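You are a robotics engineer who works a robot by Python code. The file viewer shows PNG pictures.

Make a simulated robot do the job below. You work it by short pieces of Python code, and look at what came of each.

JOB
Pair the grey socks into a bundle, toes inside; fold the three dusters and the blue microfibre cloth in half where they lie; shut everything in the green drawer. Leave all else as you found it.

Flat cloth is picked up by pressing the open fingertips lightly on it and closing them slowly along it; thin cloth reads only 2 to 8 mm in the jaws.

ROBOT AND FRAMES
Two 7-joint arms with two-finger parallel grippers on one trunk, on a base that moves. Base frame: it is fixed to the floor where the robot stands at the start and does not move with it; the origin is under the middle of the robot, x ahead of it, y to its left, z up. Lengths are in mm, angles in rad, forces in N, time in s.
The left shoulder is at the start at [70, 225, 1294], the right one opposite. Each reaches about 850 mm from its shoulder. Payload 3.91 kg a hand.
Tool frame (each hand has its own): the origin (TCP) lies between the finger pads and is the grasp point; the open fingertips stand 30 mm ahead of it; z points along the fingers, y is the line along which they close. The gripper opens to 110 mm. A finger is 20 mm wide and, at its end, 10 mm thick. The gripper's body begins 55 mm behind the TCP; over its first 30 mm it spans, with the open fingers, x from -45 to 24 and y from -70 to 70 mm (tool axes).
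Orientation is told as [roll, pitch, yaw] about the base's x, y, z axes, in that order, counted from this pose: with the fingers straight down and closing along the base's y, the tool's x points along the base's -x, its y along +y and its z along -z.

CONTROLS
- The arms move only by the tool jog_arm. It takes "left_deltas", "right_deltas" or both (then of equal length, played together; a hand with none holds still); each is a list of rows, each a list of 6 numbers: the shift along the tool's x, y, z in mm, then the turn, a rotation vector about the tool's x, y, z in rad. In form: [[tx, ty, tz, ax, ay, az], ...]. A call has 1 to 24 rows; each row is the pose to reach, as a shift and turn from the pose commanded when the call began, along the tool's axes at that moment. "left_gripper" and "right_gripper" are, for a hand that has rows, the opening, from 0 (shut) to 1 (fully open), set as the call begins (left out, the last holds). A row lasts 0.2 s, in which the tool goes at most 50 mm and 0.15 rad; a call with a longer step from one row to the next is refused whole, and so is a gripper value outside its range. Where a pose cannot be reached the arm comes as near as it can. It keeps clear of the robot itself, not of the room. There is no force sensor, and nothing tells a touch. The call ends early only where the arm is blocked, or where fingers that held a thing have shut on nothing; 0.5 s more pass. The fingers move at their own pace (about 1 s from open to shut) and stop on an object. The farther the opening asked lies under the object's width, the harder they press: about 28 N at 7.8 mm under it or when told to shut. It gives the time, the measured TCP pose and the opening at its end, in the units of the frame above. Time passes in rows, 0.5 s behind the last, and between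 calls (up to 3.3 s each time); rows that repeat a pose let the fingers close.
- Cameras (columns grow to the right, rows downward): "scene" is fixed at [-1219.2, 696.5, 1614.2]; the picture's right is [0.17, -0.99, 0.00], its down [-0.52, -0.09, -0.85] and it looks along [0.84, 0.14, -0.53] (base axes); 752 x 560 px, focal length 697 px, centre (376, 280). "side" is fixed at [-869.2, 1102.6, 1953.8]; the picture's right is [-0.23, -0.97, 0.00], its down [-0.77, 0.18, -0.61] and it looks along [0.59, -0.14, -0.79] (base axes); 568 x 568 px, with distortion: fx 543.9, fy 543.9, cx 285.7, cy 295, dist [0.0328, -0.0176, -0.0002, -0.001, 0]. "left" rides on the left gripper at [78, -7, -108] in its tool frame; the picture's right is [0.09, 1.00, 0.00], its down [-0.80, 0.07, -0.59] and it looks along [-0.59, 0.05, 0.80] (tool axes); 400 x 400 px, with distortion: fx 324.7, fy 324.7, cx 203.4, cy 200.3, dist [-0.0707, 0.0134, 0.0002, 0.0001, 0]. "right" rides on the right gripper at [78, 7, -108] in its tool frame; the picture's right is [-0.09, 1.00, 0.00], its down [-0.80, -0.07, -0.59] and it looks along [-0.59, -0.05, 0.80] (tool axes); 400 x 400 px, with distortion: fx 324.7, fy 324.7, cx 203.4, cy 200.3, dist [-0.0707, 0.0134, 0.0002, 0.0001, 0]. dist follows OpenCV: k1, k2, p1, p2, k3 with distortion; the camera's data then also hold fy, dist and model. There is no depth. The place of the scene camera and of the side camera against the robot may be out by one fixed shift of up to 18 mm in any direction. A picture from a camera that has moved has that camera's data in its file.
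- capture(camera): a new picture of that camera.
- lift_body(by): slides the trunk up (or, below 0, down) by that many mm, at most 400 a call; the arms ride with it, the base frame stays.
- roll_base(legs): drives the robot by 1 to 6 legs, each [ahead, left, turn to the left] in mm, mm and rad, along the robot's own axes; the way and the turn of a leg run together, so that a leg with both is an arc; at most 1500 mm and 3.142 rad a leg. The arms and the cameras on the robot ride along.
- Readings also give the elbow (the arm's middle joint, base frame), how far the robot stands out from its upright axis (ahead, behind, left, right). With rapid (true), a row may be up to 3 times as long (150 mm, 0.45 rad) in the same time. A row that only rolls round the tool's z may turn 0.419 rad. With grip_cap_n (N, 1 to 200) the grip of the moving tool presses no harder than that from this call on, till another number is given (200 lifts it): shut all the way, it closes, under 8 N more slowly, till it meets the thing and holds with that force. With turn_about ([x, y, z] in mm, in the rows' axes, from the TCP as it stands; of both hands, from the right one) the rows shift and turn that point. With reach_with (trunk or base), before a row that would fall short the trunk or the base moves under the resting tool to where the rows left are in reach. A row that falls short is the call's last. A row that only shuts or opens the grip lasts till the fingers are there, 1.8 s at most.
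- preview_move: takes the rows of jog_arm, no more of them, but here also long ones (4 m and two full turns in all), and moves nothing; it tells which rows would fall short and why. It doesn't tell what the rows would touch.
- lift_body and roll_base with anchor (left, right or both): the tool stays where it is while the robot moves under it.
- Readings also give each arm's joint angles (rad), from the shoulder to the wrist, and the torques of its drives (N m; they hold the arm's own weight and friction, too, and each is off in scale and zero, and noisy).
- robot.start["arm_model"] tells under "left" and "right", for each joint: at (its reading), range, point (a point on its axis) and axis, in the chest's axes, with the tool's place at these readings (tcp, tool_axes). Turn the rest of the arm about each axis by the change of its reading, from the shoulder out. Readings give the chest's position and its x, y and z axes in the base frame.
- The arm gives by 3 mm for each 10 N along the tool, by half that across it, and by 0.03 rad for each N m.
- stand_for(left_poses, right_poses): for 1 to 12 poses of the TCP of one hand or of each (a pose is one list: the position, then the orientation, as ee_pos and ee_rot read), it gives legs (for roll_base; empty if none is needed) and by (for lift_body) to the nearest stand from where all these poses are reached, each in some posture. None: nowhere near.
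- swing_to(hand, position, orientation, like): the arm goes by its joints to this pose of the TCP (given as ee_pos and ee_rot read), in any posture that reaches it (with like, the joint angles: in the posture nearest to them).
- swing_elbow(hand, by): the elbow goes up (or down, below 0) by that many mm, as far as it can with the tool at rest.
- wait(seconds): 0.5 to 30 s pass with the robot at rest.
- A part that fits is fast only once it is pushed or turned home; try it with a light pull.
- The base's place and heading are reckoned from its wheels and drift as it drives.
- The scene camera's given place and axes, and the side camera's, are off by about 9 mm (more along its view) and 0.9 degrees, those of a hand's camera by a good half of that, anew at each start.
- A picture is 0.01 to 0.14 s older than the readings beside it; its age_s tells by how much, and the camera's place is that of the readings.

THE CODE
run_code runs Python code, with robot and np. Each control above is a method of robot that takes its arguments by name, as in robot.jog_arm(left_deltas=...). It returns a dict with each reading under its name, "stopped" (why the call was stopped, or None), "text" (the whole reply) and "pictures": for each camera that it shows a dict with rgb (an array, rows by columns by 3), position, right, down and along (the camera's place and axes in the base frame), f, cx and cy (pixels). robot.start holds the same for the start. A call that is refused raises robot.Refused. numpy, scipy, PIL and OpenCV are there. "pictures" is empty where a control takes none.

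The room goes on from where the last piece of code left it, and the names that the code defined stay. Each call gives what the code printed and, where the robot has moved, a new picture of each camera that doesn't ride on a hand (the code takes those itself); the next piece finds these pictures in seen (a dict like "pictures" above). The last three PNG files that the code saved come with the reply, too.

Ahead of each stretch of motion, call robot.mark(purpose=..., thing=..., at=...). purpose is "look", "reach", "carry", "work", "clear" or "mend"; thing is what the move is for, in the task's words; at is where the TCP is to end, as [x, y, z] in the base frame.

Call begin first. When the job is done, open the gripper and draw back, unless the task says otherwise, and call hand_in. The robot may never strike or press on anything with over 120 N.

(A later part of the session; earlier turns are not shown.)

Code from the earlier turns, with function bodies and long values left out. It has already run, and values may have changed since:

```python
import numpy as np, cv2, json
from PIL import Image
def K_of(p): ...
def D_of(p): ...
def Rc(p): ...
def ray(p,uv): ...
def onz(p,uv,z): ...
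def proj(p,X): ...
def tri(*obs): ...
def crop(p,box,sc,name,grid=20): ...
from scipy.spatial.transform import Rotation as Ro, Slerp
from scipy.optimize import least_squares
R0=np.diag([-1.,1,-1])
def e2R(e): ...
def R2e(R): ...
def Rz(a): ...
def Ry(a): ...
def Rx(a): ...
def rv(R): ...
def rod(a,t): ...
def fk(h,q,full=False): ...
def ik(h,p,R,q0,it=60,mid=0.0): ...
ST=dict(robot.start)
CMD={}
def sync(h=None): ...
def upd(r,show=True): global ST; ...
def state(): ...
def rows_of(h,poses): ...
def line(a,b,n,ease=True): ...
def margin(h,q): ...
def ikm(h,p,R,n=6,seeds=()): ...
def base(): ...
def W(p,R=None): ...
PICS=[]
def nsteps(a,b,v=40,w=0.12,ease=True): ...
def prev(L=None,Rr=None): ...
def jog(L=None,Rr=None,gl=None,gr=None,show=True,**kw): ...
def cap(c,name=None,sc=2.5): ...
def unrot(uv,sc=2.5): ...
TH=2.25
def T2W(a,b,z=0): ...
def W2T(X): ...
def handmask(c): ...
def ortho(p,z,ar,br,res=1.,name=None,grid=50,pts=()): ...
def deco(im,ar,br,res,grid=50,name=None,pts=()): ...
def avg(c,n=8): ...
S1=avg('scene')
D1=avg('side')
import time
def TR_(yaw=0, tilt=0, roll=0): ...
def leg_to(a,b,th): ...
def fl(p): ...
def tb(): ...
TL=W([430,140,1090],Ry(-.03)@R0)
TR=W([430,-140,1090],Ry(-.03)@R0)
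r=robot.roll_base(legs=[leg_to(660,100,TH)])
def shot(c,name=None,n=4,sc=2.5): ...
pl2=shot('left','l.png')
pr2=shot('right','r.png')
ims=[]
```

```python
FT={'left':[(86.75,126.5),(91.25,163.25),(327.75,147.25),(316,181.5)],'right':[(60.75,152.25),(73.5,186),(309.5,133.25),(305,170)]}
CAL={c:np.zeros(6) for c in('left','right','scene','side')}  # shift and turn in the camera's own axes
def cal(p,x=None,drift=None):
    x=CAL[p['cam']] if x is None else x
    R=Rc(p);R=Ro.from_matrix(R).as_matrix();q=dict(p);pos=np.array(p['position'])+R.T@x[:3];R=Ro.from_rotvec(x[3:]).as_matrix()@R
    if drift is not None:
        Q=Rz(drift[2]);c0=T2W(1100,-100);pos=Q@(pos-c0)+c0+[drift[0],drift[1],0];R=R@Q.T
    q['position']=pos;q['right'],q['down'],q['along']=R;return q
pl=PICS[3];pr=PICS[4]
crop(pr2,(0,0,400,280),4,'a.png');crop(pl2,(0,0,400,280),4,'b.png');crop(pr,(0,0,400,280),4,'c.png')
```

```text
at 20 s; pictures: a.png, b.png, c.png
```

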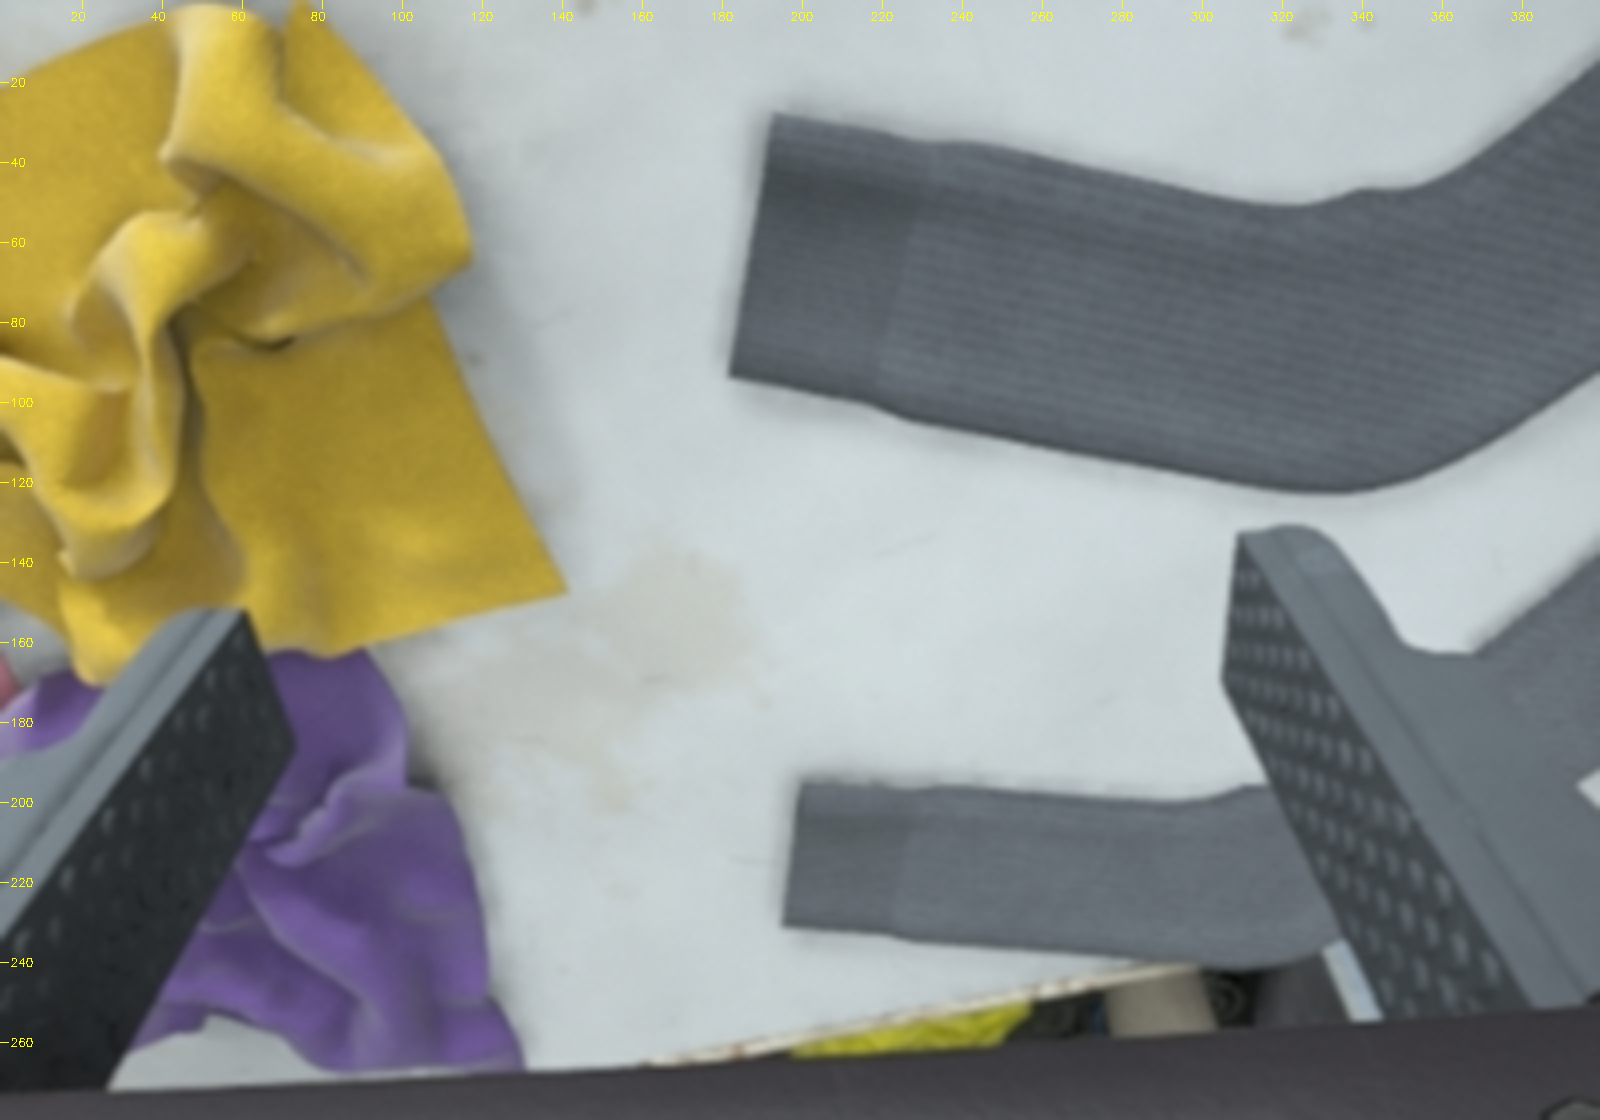

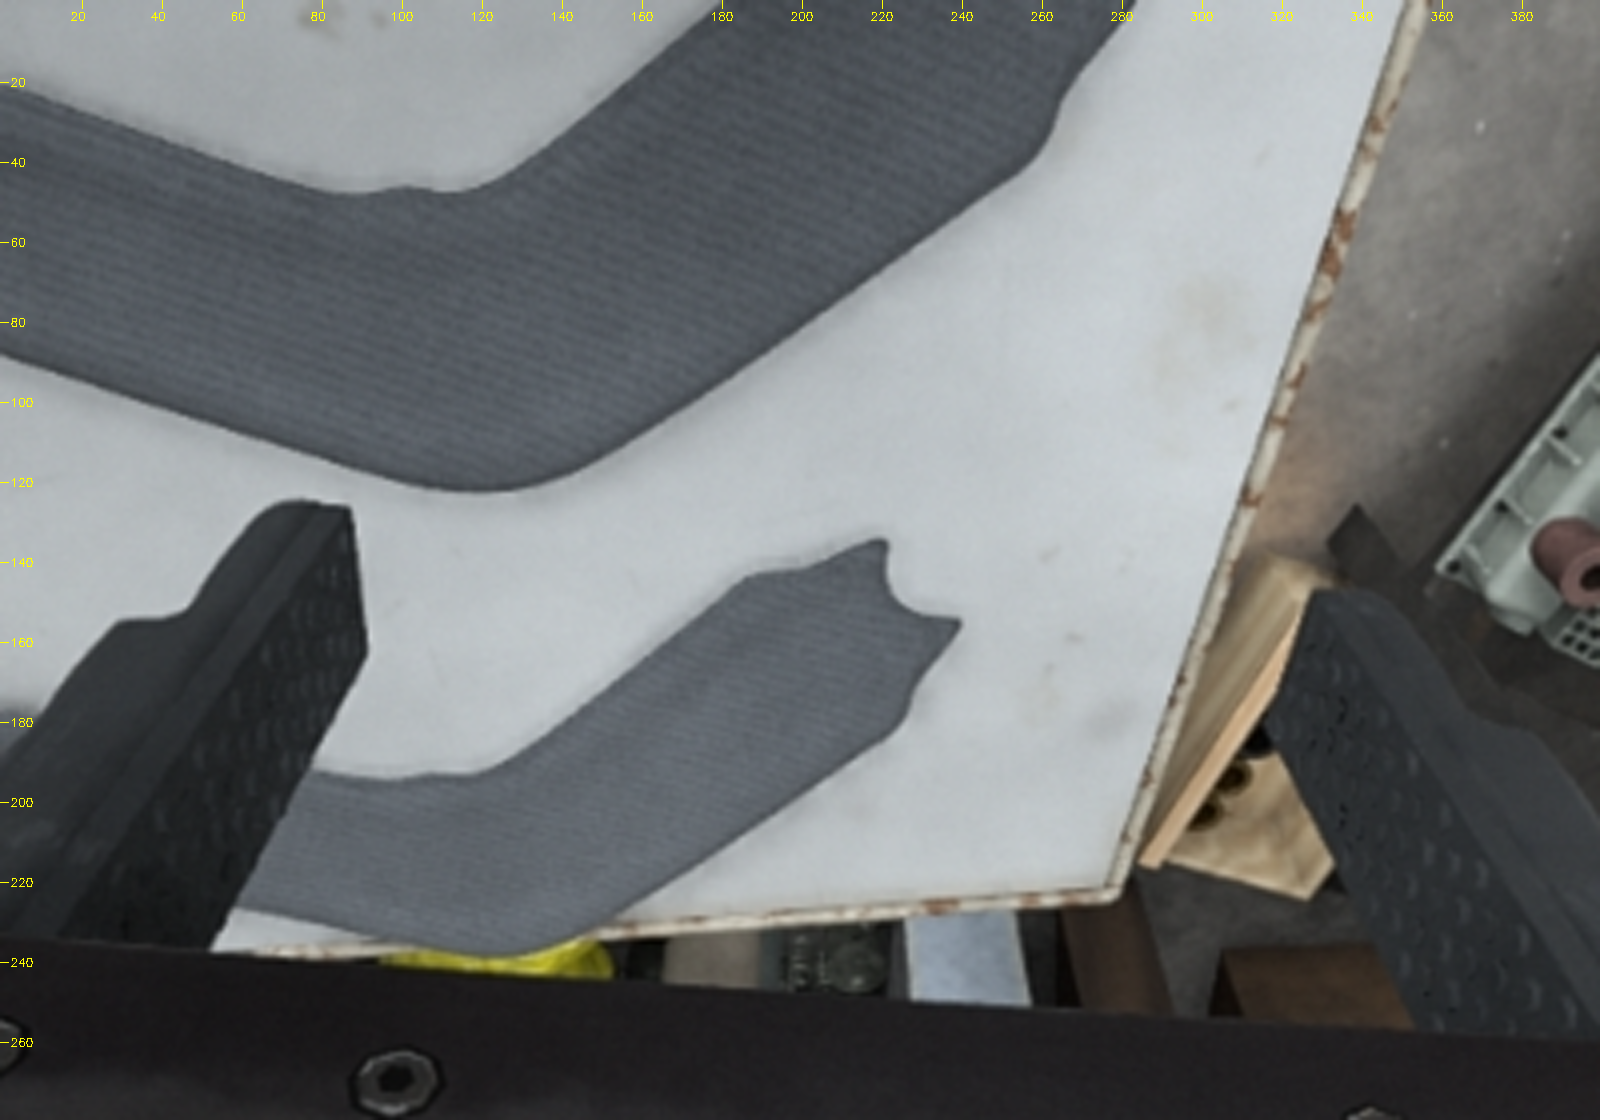

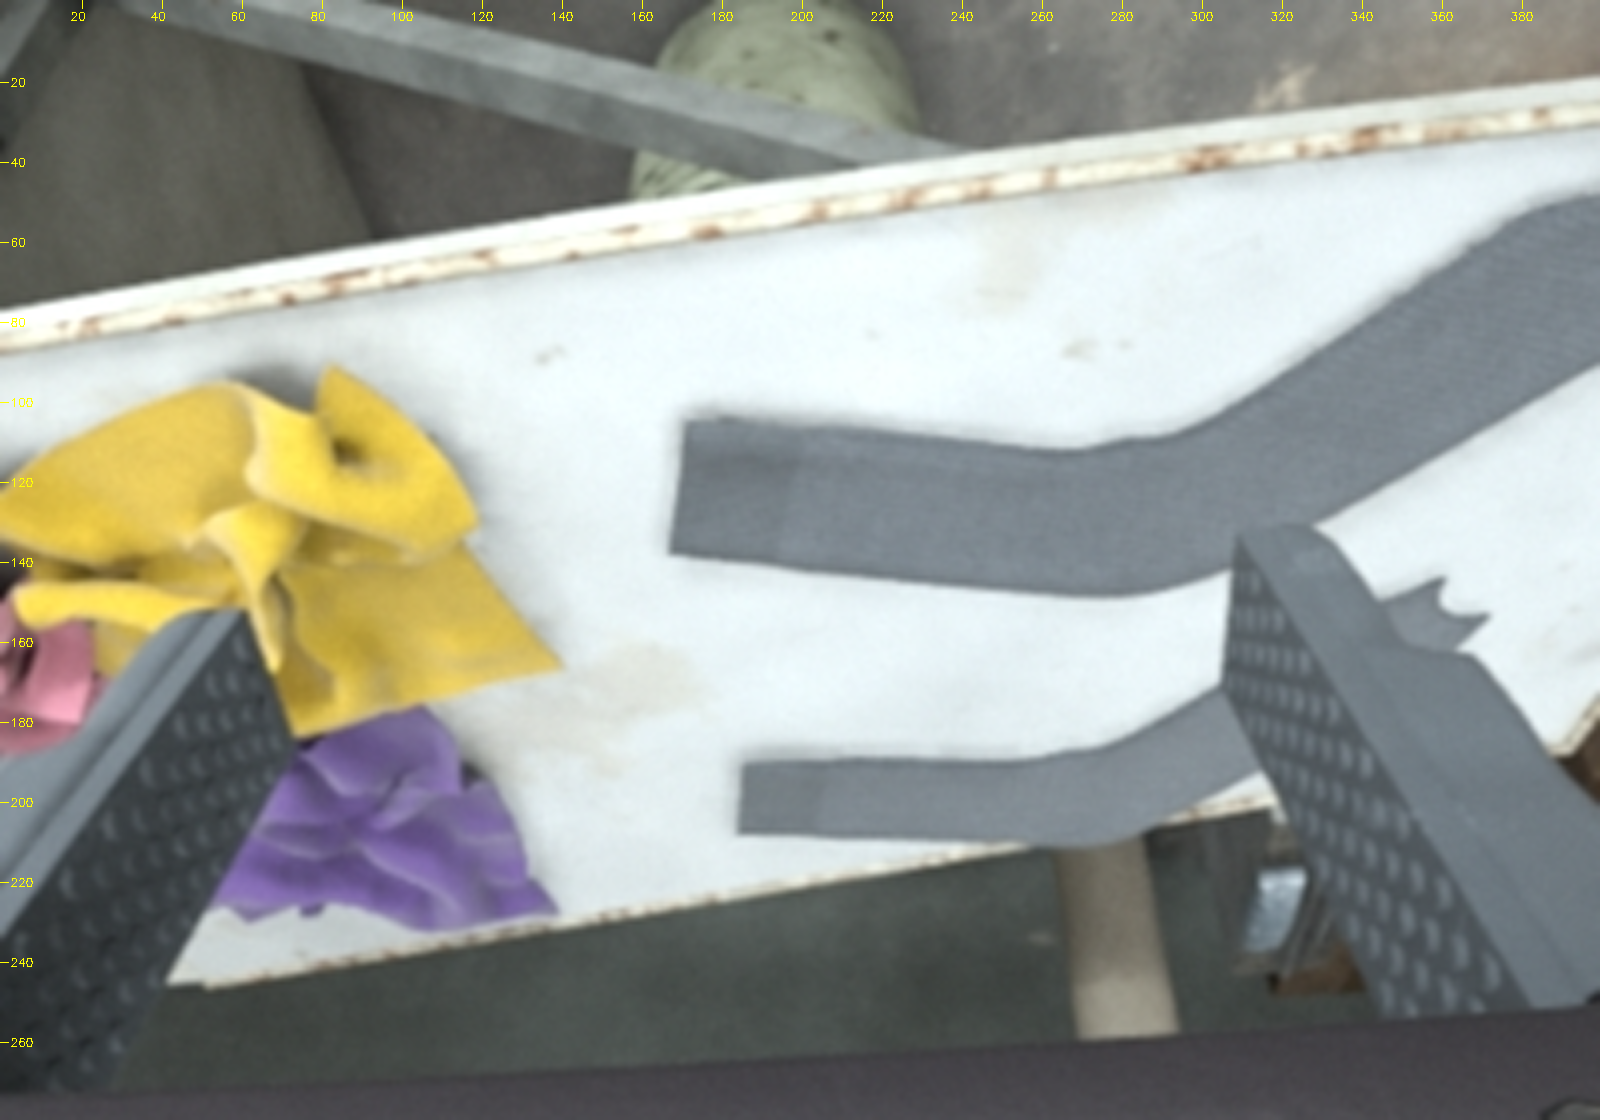

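```python
crop(S1,(0,230,440,560),4,'a.png');crop(D1,(0,280,480,568),4,'b.png')
im=np.hstack([cv2.resize(S1['rgb'][120:500,420:720],None,fx=3,fy=3,interpolation=cv2.INTER_CUBIC),cv2.resize(D1['rgb'][80:460,220:568],None,fx=3,fy=3,interpolation=cv2.INTER_CUBIC)])
Image.fromarray(np.clip(im*1.3,0,255).astype(np.uint8)).save('c.png')
```

```text
at 20 s; pictures: a.png, b.png, c.png
```

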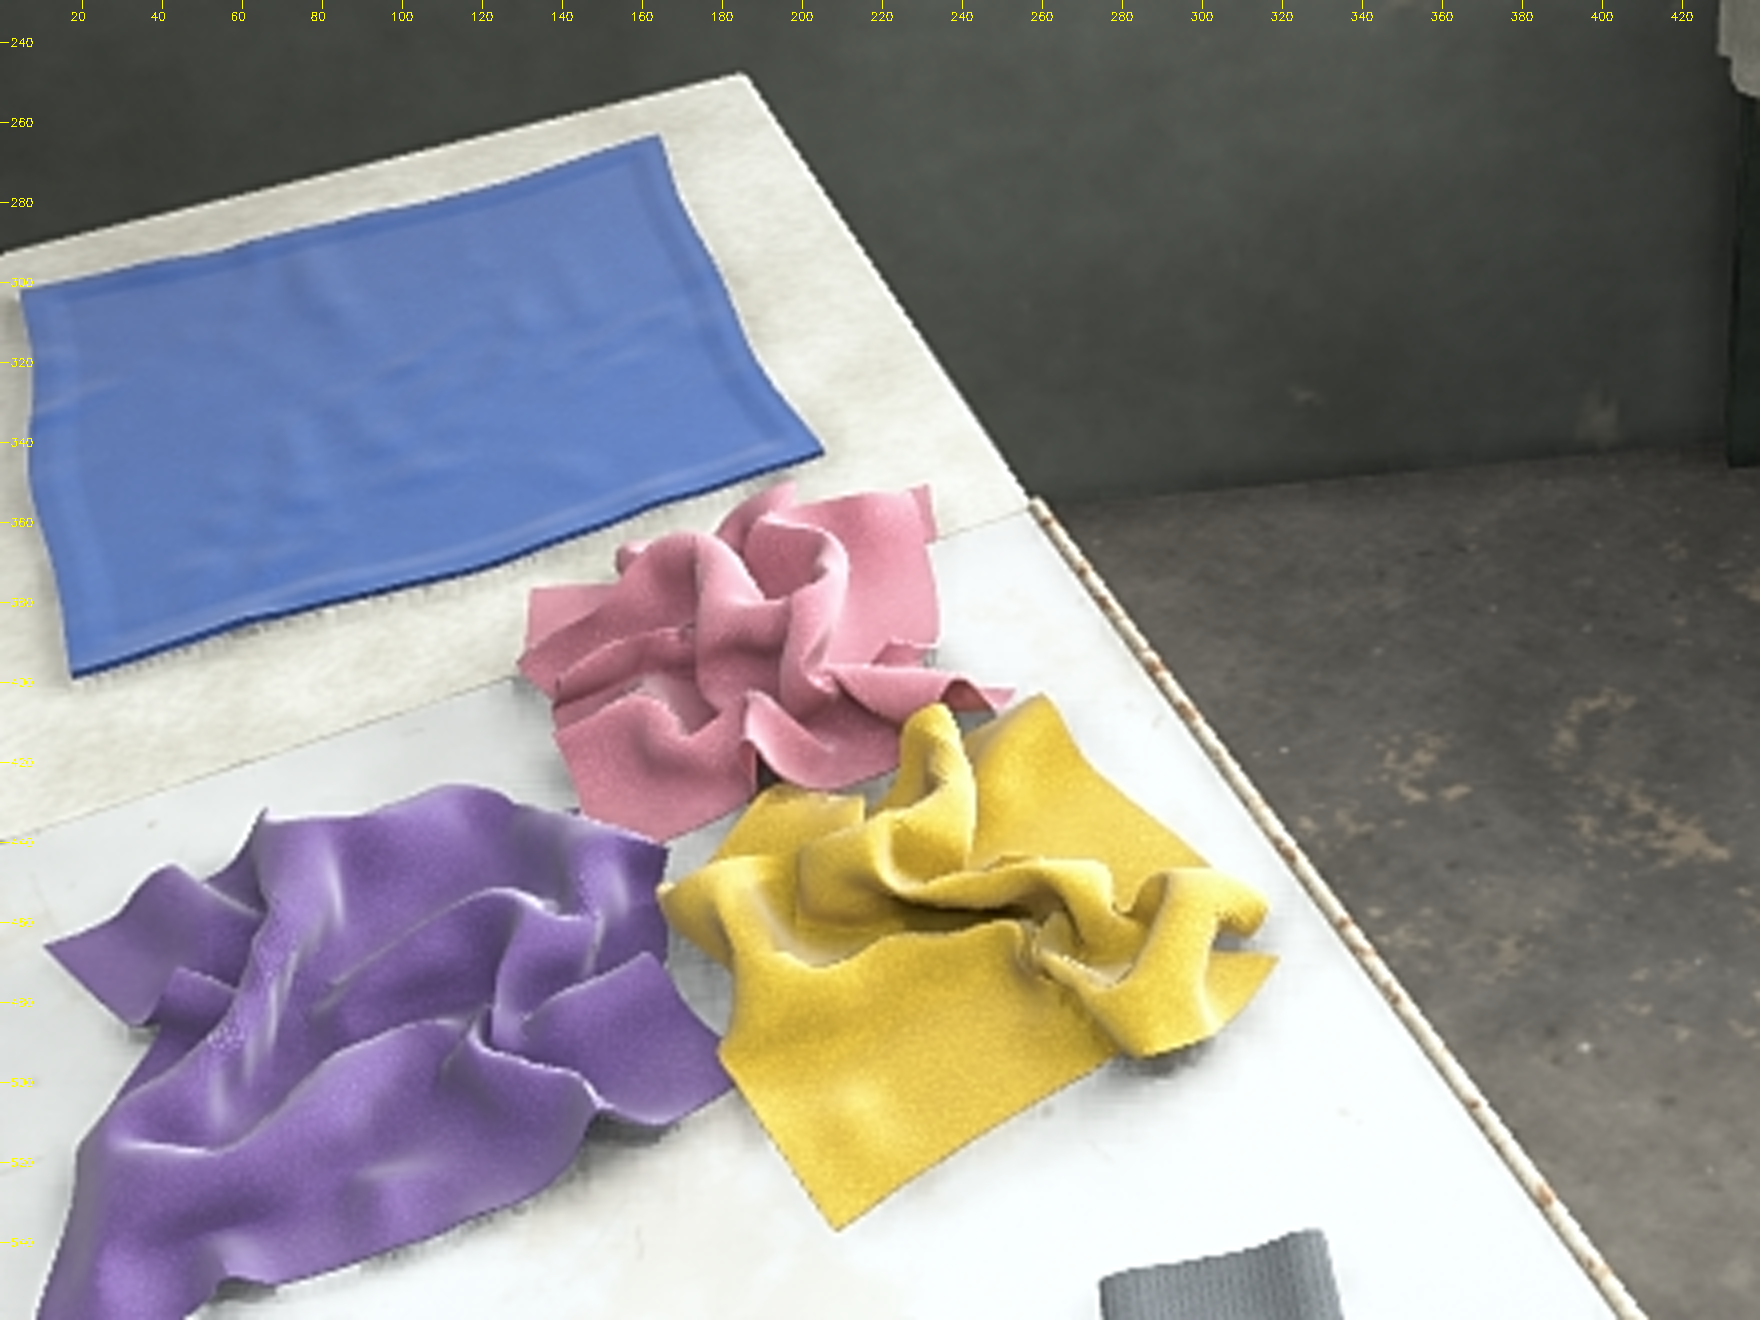

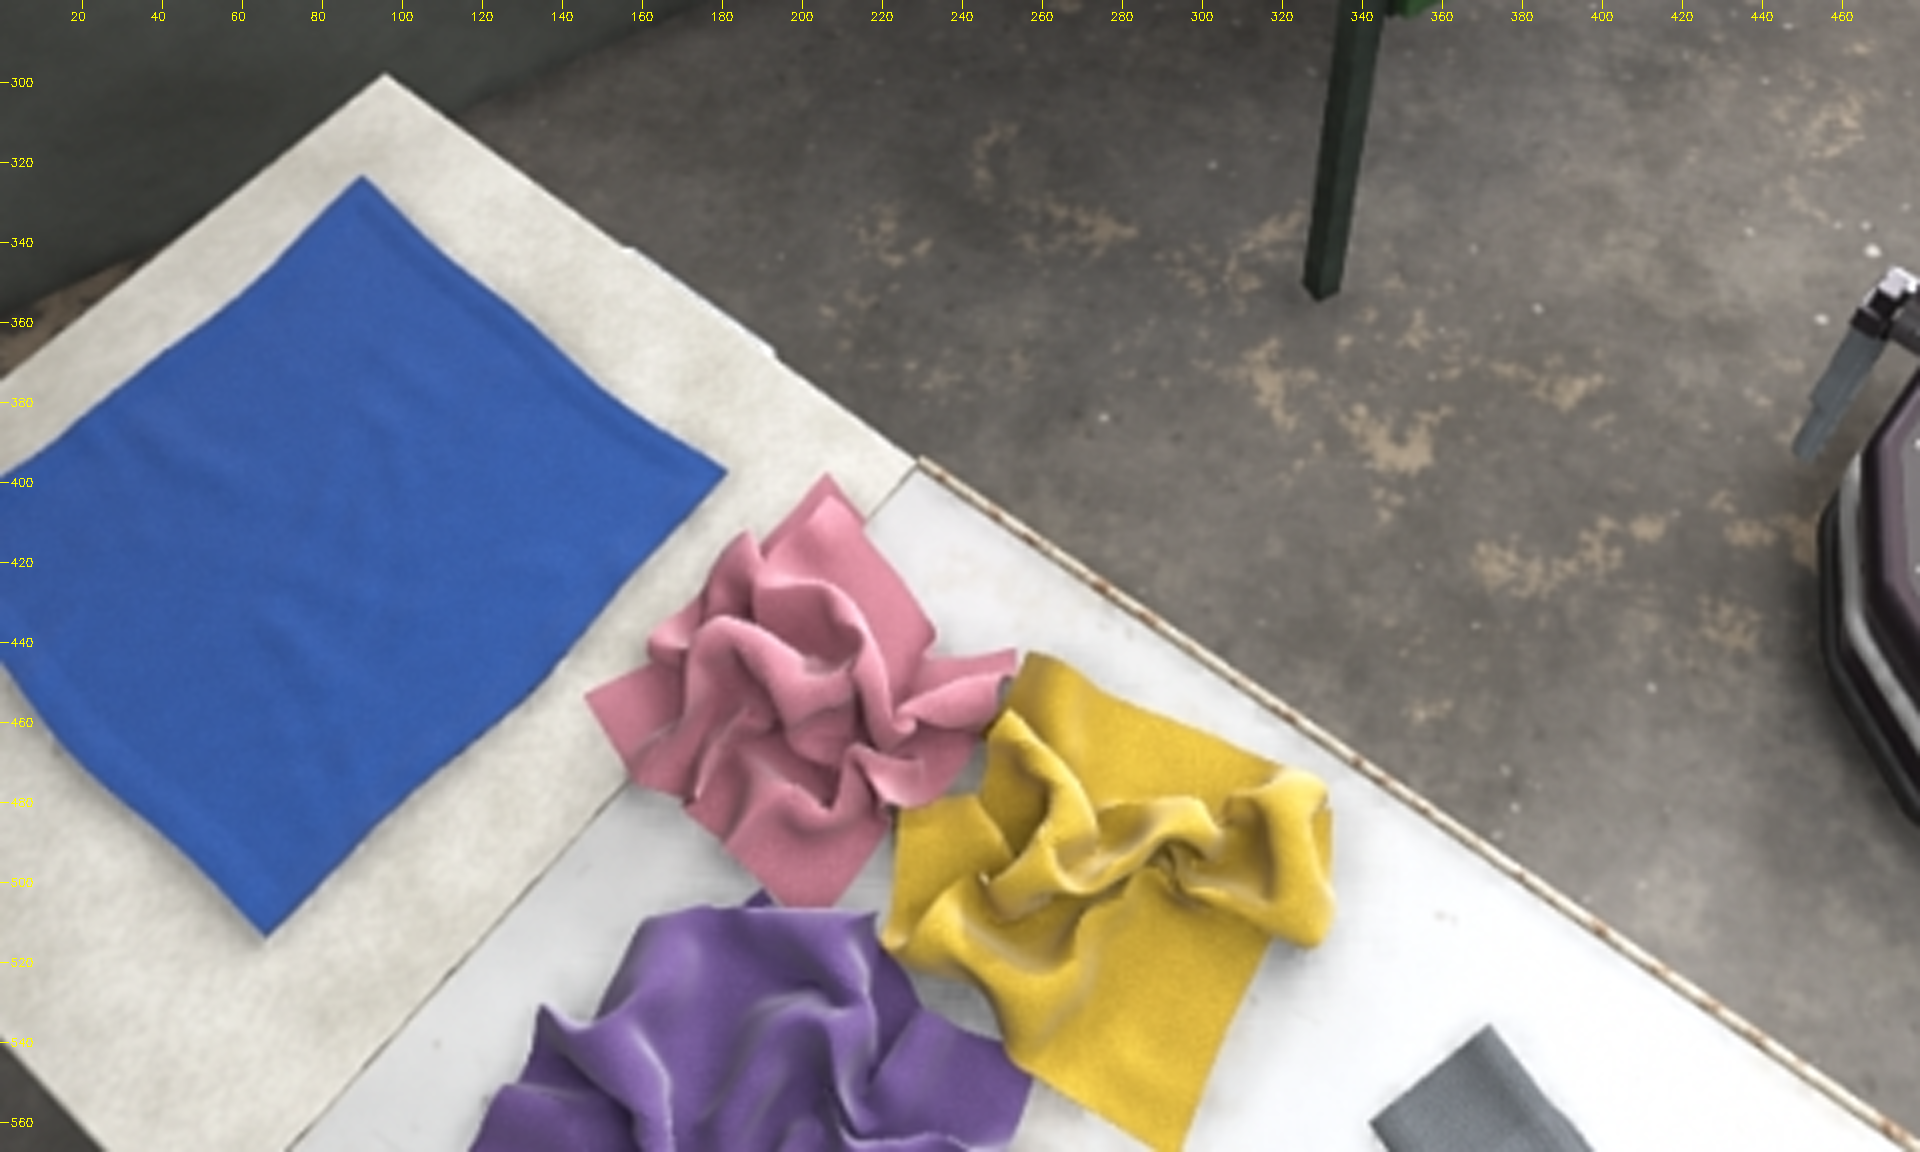

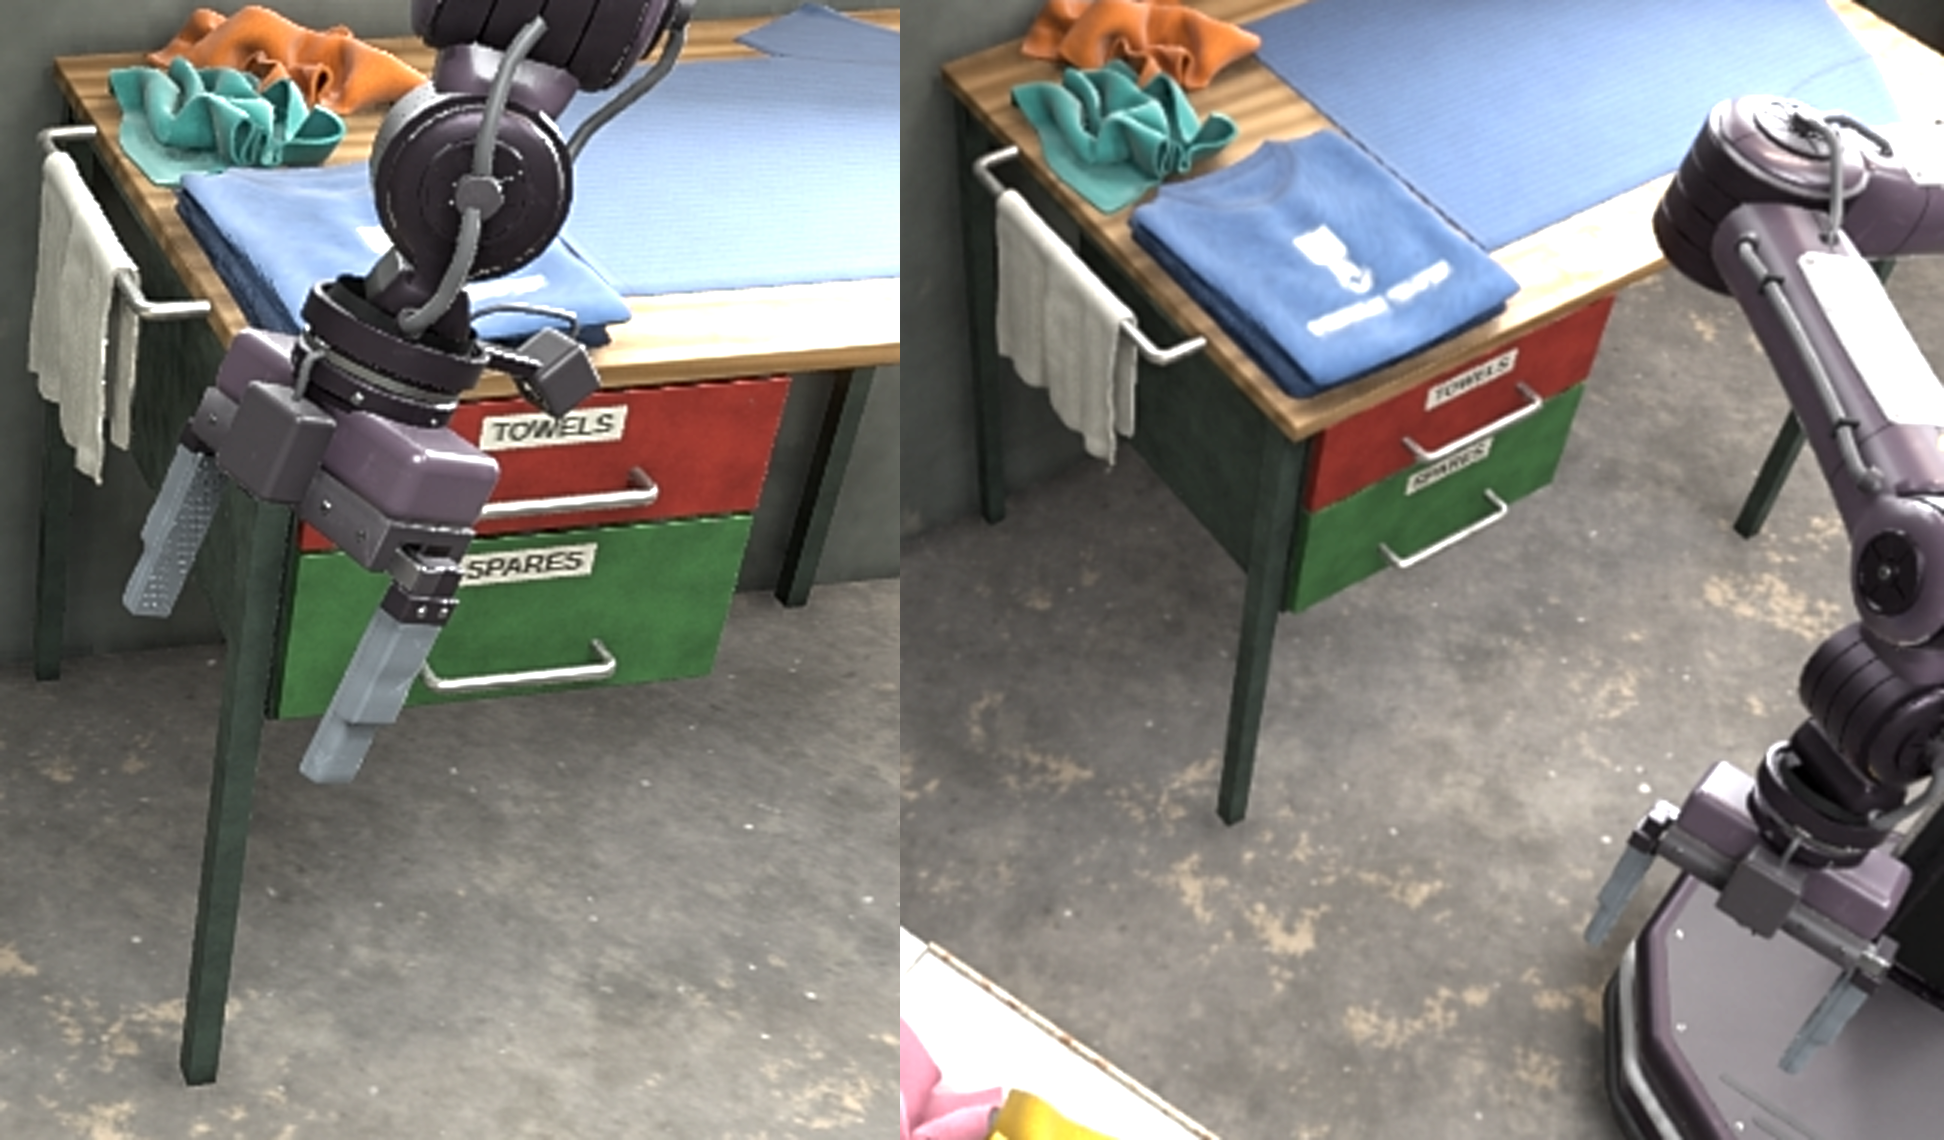

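```python
def z4(uv,x0=0,y0=0,s=4): return ((uv[0]+.5)/s-.5+x0,(uv[1]+.5)/s-.5+y0)
sS=lambda uv:z4(uv,0,230); sD=lambda uv:z4(uv,0,280); cS=lambda uv:z4(uv,420,120,3); cD=lambda uv:z4((uv[0]-900,uv[1]),220,80,3)
V={'l2':(pl2,None),'r2':(pr2,None),'l1':(pl,0),'r1':(pr,0),'S':(S1,None),'D':(D1,None)}
OB={ # name: (kind, {view:uv})
'N1':('c',{'r2':z4((775,113)),'r1':z4((686,421)),'S':sS((1323,1229)),'D':sD((1490,1024))}),
'N2':('c',{'r2':z4((729,376)),'r1':z4((669,553)),'S':sS((1099,1280)),'D':sD((1370,1123))}),
'F1':('c',{'r2':z4((801,783)),'r1':z4((742,764))}),'F2':('c',{'r2':z4((782,925)),'r1':z4((738,832))}),
'Y':('c',{'r2':z4((568,593)),'r1':z4((565,666)),'S':sS((836,1231))}),
'S1':('t',{'r2':z4((1303,28)),'l2':z4((318,22)),'r1':z4((1080,350))}),
'S2':('t',{'r2':z4((585,6)),'r1':z4((544,358)),'S':sS((1345,1112)),'D':sD((1440,915))}),
'notch':('c',{'r2':z4((1365,188)),'l2':z4((408,186))}),
'T1':('c',{'l2':z4((884,539)),'r1':z4((1446,577))}),'T2':('c',{'l2':z4((962,621)),'r1':z4((1491,615)),'l1':unrot((925,682))}),
'C':('f',{'l2':z4((1118,898)),'r1':z4((1572,752))}),
'Y2':('f',{'r1':z4((333,365)),'S':sS((1279,957))}),
'cab':('t',{'S':sS((745,71)),'D':sD((385,72))}),'b1':('f',{'S':sS((660,135)),'D':sD((362,175))}),'b2':('f',{'S':sS((825,451)),'D':sD((727,470))}),'b3':('f',{'S':sS((72,675)),'D':sD((266,937))}),
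'pk1':('c',{'S':sS((930,485)),'D':sD((828,473))}),'pk2':('c',{'S':sS((532,588)),'D':sD((585,695))}),'pk3':('c',{'S':sS((1015,689)),'D':sD((1017,649))}),
'dot':('t',{'S':sS((152,824)),'D':sD((437,1043))}),'pu':('f',{'S':sS((267,808)),'D':sD((542,1004))}),
'fl1':('0',{'S':sS((1584,1047)),'D':sD((1103,417))}),'fl2':('0',{'S':cS((749,826)),'D':cD((1644,788))}),'fl3':('0',{'S':cS((810,995)),'D':cD((1621,855))}),
'leg':('0',{'S':cS((188,1084)),'D':cD((1228,825))}),'desk':('f',{'S':cS((54,58)),'D':cD((941,68))}),'g1':('f',{'S':cS((279,718)),'D':cD((1295,612))}),'g2':('f',{'S':cS((711,674)),'D':cD((1551,480))}),
'lab':('f',{'S':cS((627,405)),'D':cD((1517,348))})}
del OB['fl2'],OB['fl3']
tipR=[pr['tcp']+pr['Rt']@np.array([0,y,30.]) for y in(-60,60)]
TIPS=[('S',0,cS((146,611))),('S',1,cS((327,776))),('D',0,cD((1596,940))),('D',1,cD((1791,1066)))]
names=list(OB);cams=['left','right','scene','side']
def BA(x):
    C={c:x[6*i:6*i+6] for i,c in enumerate(cams)};dr=x[24:27];g,w,zt,zc=x[27:31];X=x[31:].reshape(-1,3);res=[]
    for c in cams:
        res+=list(C[c]/(np.array([3.5,3.5,5,.006,.006,.006]) if c in('left','right') else np.array([12,12,15,.012,.012,.012])))
    res+=list(dr/[8,8,.01])+[(g-55)/1.5,(w-10)/1,(zc-3)/2]
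    PV={k:cal(p,C[p['cam']],dr if d==0 else None) for k,(p,d) in V.items()}
    for k,c in(('l2','left'),('r2','right')):
        p=PV[k];res+=list(((proj(p,[p['tcp']+p['Rt']@np.array([xx,y,30.]) for y in(-g,g) for xx in(w,-w)])-FT[c])/1.).ravel())
    Q=Rz(dr[2]);c0=T2W(1100,-100)
    for k,i,uv in TIPS: res+=list((proj(PV[k],Q@(tipR[i]-c0)+c0+[dr[0],dr[1],0])[0]-uv)/2.5)
    for n_,Xi in zip(names,X):
        kind,o=OB[n_]
        for k,uv in o.items(): res+=list((proj(PV[k],Xi)[0]-uv)/.6)
        if kind=='t':res.append((Xi[2]-zt)/.7)
        if kind=='c':res.append((Xi[2]-zt-zc)/1.5)
        if kind=='0':res.append(Xi[2]/3)
    return np.array(res)
X0=np.array([tri(*[(V[k][0],uv) for k,uv in OB[n_][1].items()])[0] for n_ in names])
sol=least_squares(BA,np.r_[np.zeros(27),55,10,800,3,X0.ravel()],loss='soft_l1',x_scale='jac')
x=sol.x;cov=np.linalg.inv(sol.jac.T@sol.jac);print('cost',sol.cost,'max',np.abs(sol.fun).max())
for i,c in enumerate(cams): CAL[c]=x[6*i:6*i+6];print(c,CAL[c][:3].round(1),np.degrees(CAL[c][3:]).round(2))
print('drift',x[24:27],'g,w,zt,zc',x[27:31].round(1),'sd zt',np.sqrt(cov[29,29]))
for n_,Xi in zip(names,x[31:].reshape(-1,3)):print(n_,W2T(Xi).round(1))
```

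```text
cost 16.29334513538148 max 2.5695170969979997
left [-3.1  1.6  1.1] [ 0.13 -0.19  0.06]
right [9.  0.4 5.1] [-0.24 -0.07  0.3 ]
scene [ 3.5 19.6  5.9] [0.09 0.25 0.03]
side [ 5.4  1.5 11.4] [ 0.04 -0.55  0.12]
drift [-1.72121537 -2.30363549  0.0050282 ] g,w,zt,zc [ 56.8   9.7 800.6   3.2] sd zt 2.4802944901458734
N1 [1066.8  -42.3  806.9]
N2 [1138.9  -63.6  803.7]
F1 [1294.3  -56.2  804.6]
F2 [1366.1  -70.3  803.9]
Y [1208.6 -126.8  802.2]
S1 [1057.4  100.4  800.6]
S2 [1036.9  -88.8  800.6]
notch [1098.3  121.7  803.6]
T1 [1197.   270.5  803.9]
T2 [1226.4  301.   803.9]
C [1348.1  384.3  805.5]
Y2 [1027.2 -162.6  803.1]
cab [1008.9 -926.4  800.7]
b1 [1072.3 -871.5  804.6]
b2 [1080.  -548.1  803. ]
b3 [1403.9 -548.2  805.6]
pk1 [1045.8 -500.2  803.2]
pk2 [1222.  -514.3  803.6]
pk3 [1061.2 -347.9  804.3]
dot [1385.9 -444.8  800.6]
pu [1343.8 -411.8  817.5]
fl1 [ 5.862e+02 -6.675e+02 -2.000e-01]
leg [ 3.436e+02 -5.758e+02  1.000e-01]
desk [  120.2 -1220.1   801.9]
g1 [ 317.8 -542.1  471.2]
g2 [ -57.  -409.   466.7]
lab [  78.2 -451.6  757.3]
at 20 s; pictures: none, as the robot has not moved
```

```python
DR0=x[24:27].copy();ZT=800.5
def fmask(c,gap=110):
    m=handmask(c).copy()
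    return m
def fingermask(p,gap):
    m=handmask(p['cam']).copy()
    for sg in(-1,1):
        for (z0,z1,th) in((30,0,11),(0,-55,22)):
            pts=[p['tcp']+p['Rt']@np.array([xx,sg*(gap/2+yy),zz]) for xx in(-11,11) for yy in(0.5,th+2) for zz in(z0+1,z1)]
            c=(np.array(pts)-p['position'])@Rc(p).T
            uv=np.stack([c[:,0]/c[:,2]*p['f']*.985+p['cx'],c[:,1]/c[:,2]*p['f']*.985+p['cy']],1)
            cv2.fillConvexPoly(m,cv2.convexHull(uv.round().astype(np.int32)),0)
    return m
def mosaic(ps,z,ar,br,res=1.,name=None,grid=50,pts=()):
    out=None
    for p in ps:
        q=dict(p)
        if p['cam'] in('left','right'): q['rgb']=np.maximum(p['rgb'],1)*fingermask(p,p.get('gap',110))[...,None]
        a=ortho(q,z,ar,br,res,grid=0); m=cv2.erode((a.sum(2)>12).astype(np.uint8),np.ones((5,5),np.uint8))>0
        if out is None: out=a*m[...,None];done=m
        else:
            k=m&~done;out[k]=a[k];done=done|m
    return deco(out,ar,br,res,grid,name,pts)
mosaic([cal(pr2),cal(pl2),cal(pr,None,DR0),cal(pl,None,DR0)],804,(950,1450),(-250,420),.5,'a.png');
```

```text
at 20 s; pictures: a.png
```

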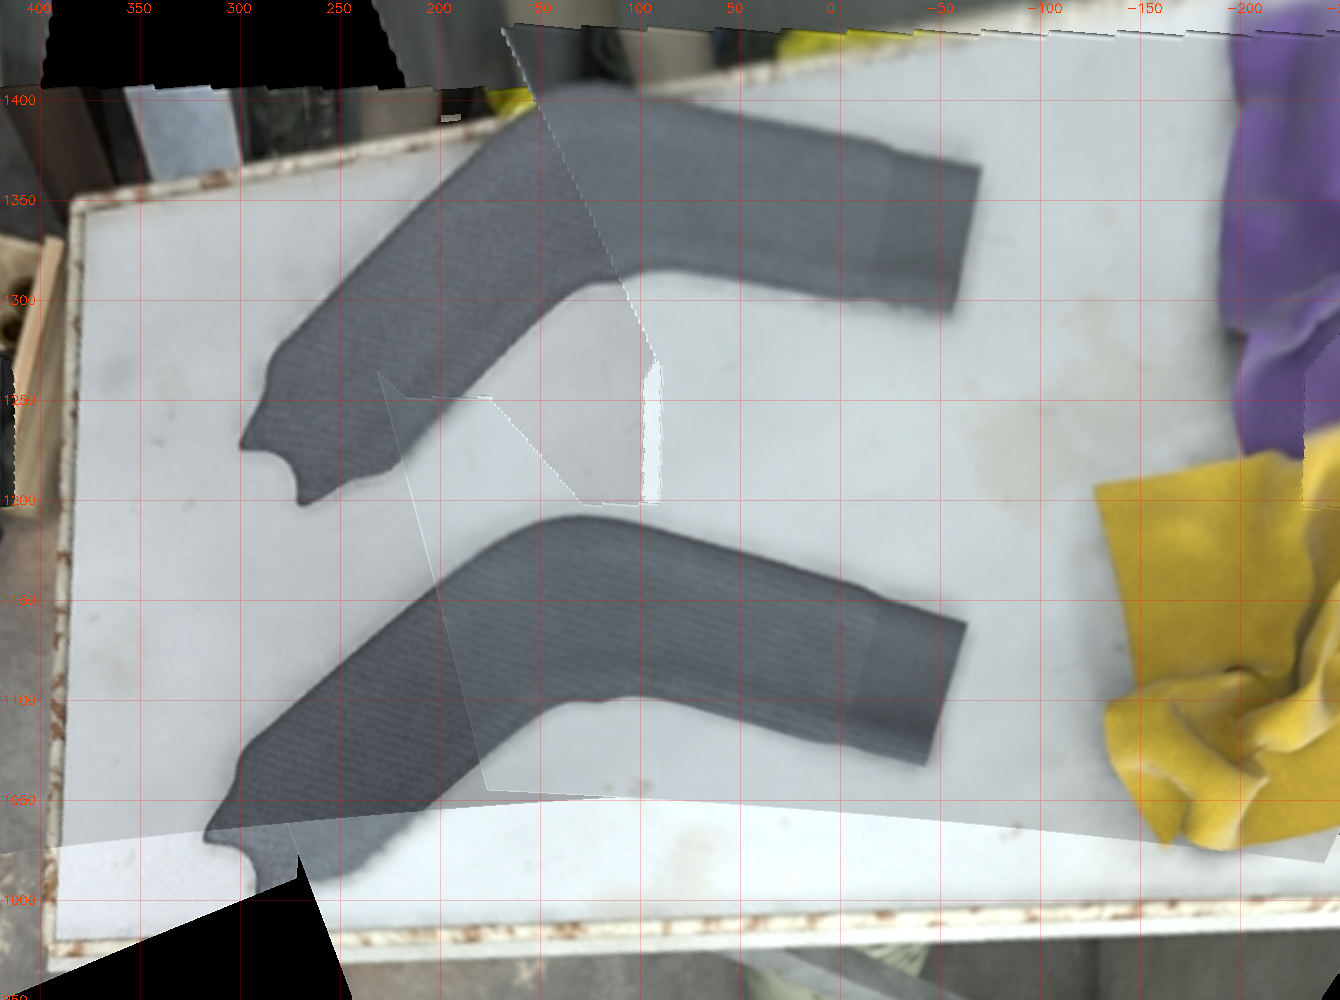

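```python
def tip(a,b,z,yaw=0,tilt=0,roll=0):
    R=TR_(yaw,tilt,roll);off=30*R[:,2]+10*np.clip(tilt/.1,-1,1)*R[:,0]
    return (T2W(a,b,z)-off,R)
def tipnow(h):
    R=e2R(ST[h+'_ee_rot']);p=np.array(ST[h+'_ee_pos'])
    P=np.array([p+R@[xx,yy,30] for xx in(-10,10) for yy in(-ST[h+'_finger_gap']/2-5,ST[h+'_finger_gap']/2+5)])
    return W2T(p+30*R[:,2]).round(1),P[:,2].round(1)
_shot=shot
def shot(c,name=None,n=4,sc=2.5):
    p=_shot(c,name,n,sc)
    if c in('left','right'):p['gap']=ST[c+'_finger_gap']
    return cal(p)
def both(TL,TR,v=40,w=.12,n=None):
    n=n or max(nsteps(CMD['left'],TL,v,w),nsteps(CMD['right'],TR,v,w));return line(CMD['left'],TL,n),line(CMD['right'],TR,n)
d2r=np.radians
GL=dict(a=1240,b=257,yaw=d2r(-45),tilt=0);GR=dict(a=1337.5,b=-16,yaw=d2r(-9.5),tilt=.35)
L,Rr=both(tip(z=850,**GL),tip(z=850,**GR))
print(len(L));prev(L+[tip(z=798,**GL)],Rr+[tip(z=798,**GR)]);
```

```text
11
every row is in reach
at 20 s; pictures: scene, side
```

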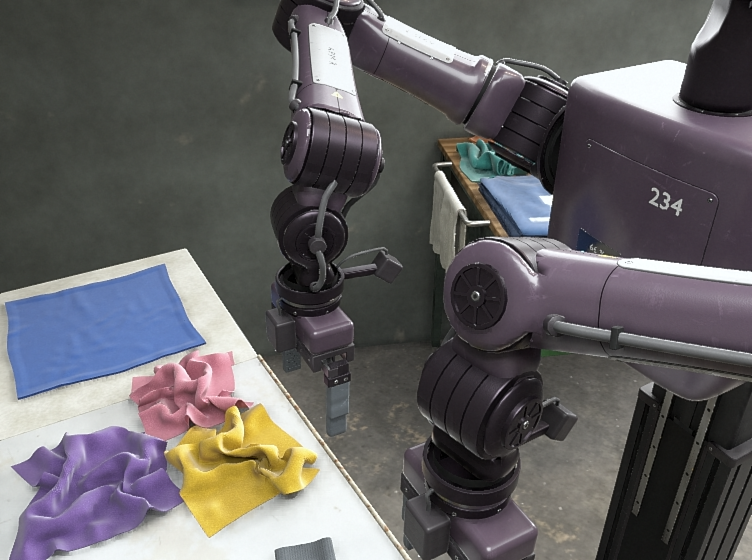

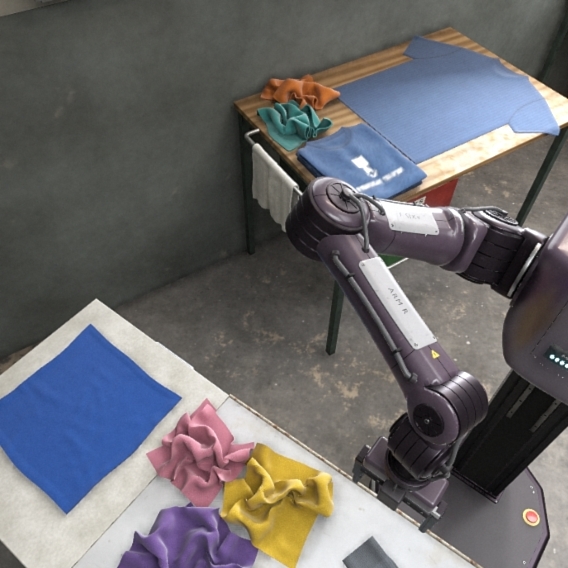

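```python
GL=dict(a=1247,b=249,yaw=d2r(-46),tilt=0)
L,Rr=both(tip(z=845,**GL),tip(z=845,**GR))
robot.mark(purpose='reach',thing='far grey sock',at=fl(tip(z=802,**GR)[0]))
t0=time.time();jog(L,Rr,gl=56/110,gr=56/110);print(time.time()-t0)
a=shot('left','l.png');b=shot('right','r.png')
print(tipnow('left'),tipnow('right'))
mosaic([b,a],804,(1150,1450),(-150,350),.5,'a.png',pts=[(GL['a'],GL['b']),(GR['a'],GR['b'])]);
```

```text
t 23.2 stopped None base [-488.0, 438.1, 2.25] chestz 1293.7
  left [-977.4, 813.8, 875.3] [0.002, 0.002, 1.449] gap 56.0 q [1.548, 0.215, -2.187, 0.979, -1.021, 0.305, 1.628] err [-0.3 -0.   0.3]
  right [-827.5, 1049.2, 877.4] [0.0, -0.351, 2.084] gap 55.6 q [1.426, 0.108, -2.025, 0.737, -0.915, -0.04, 2.473] err [-0.2 -0.7  0.8]
EXTRA {"left joints allow a turn about the tool's z of": [4.887, -1.745], "right joints allow a turn about the tool's z of": [3.142, -5.76]}
3.936140537261963
pic 7 left
pic 8 right
(array([1247.2,  249.4,  845.3]), array([845.2, 845.3, 845.3, 845.4])) (array([1346.3,  -16.9,  849.2]), array([852.7, 852.7, 845.8, 845.8]))
at 23 s; pictures: scene, side, l.png, r.png, a.png
```

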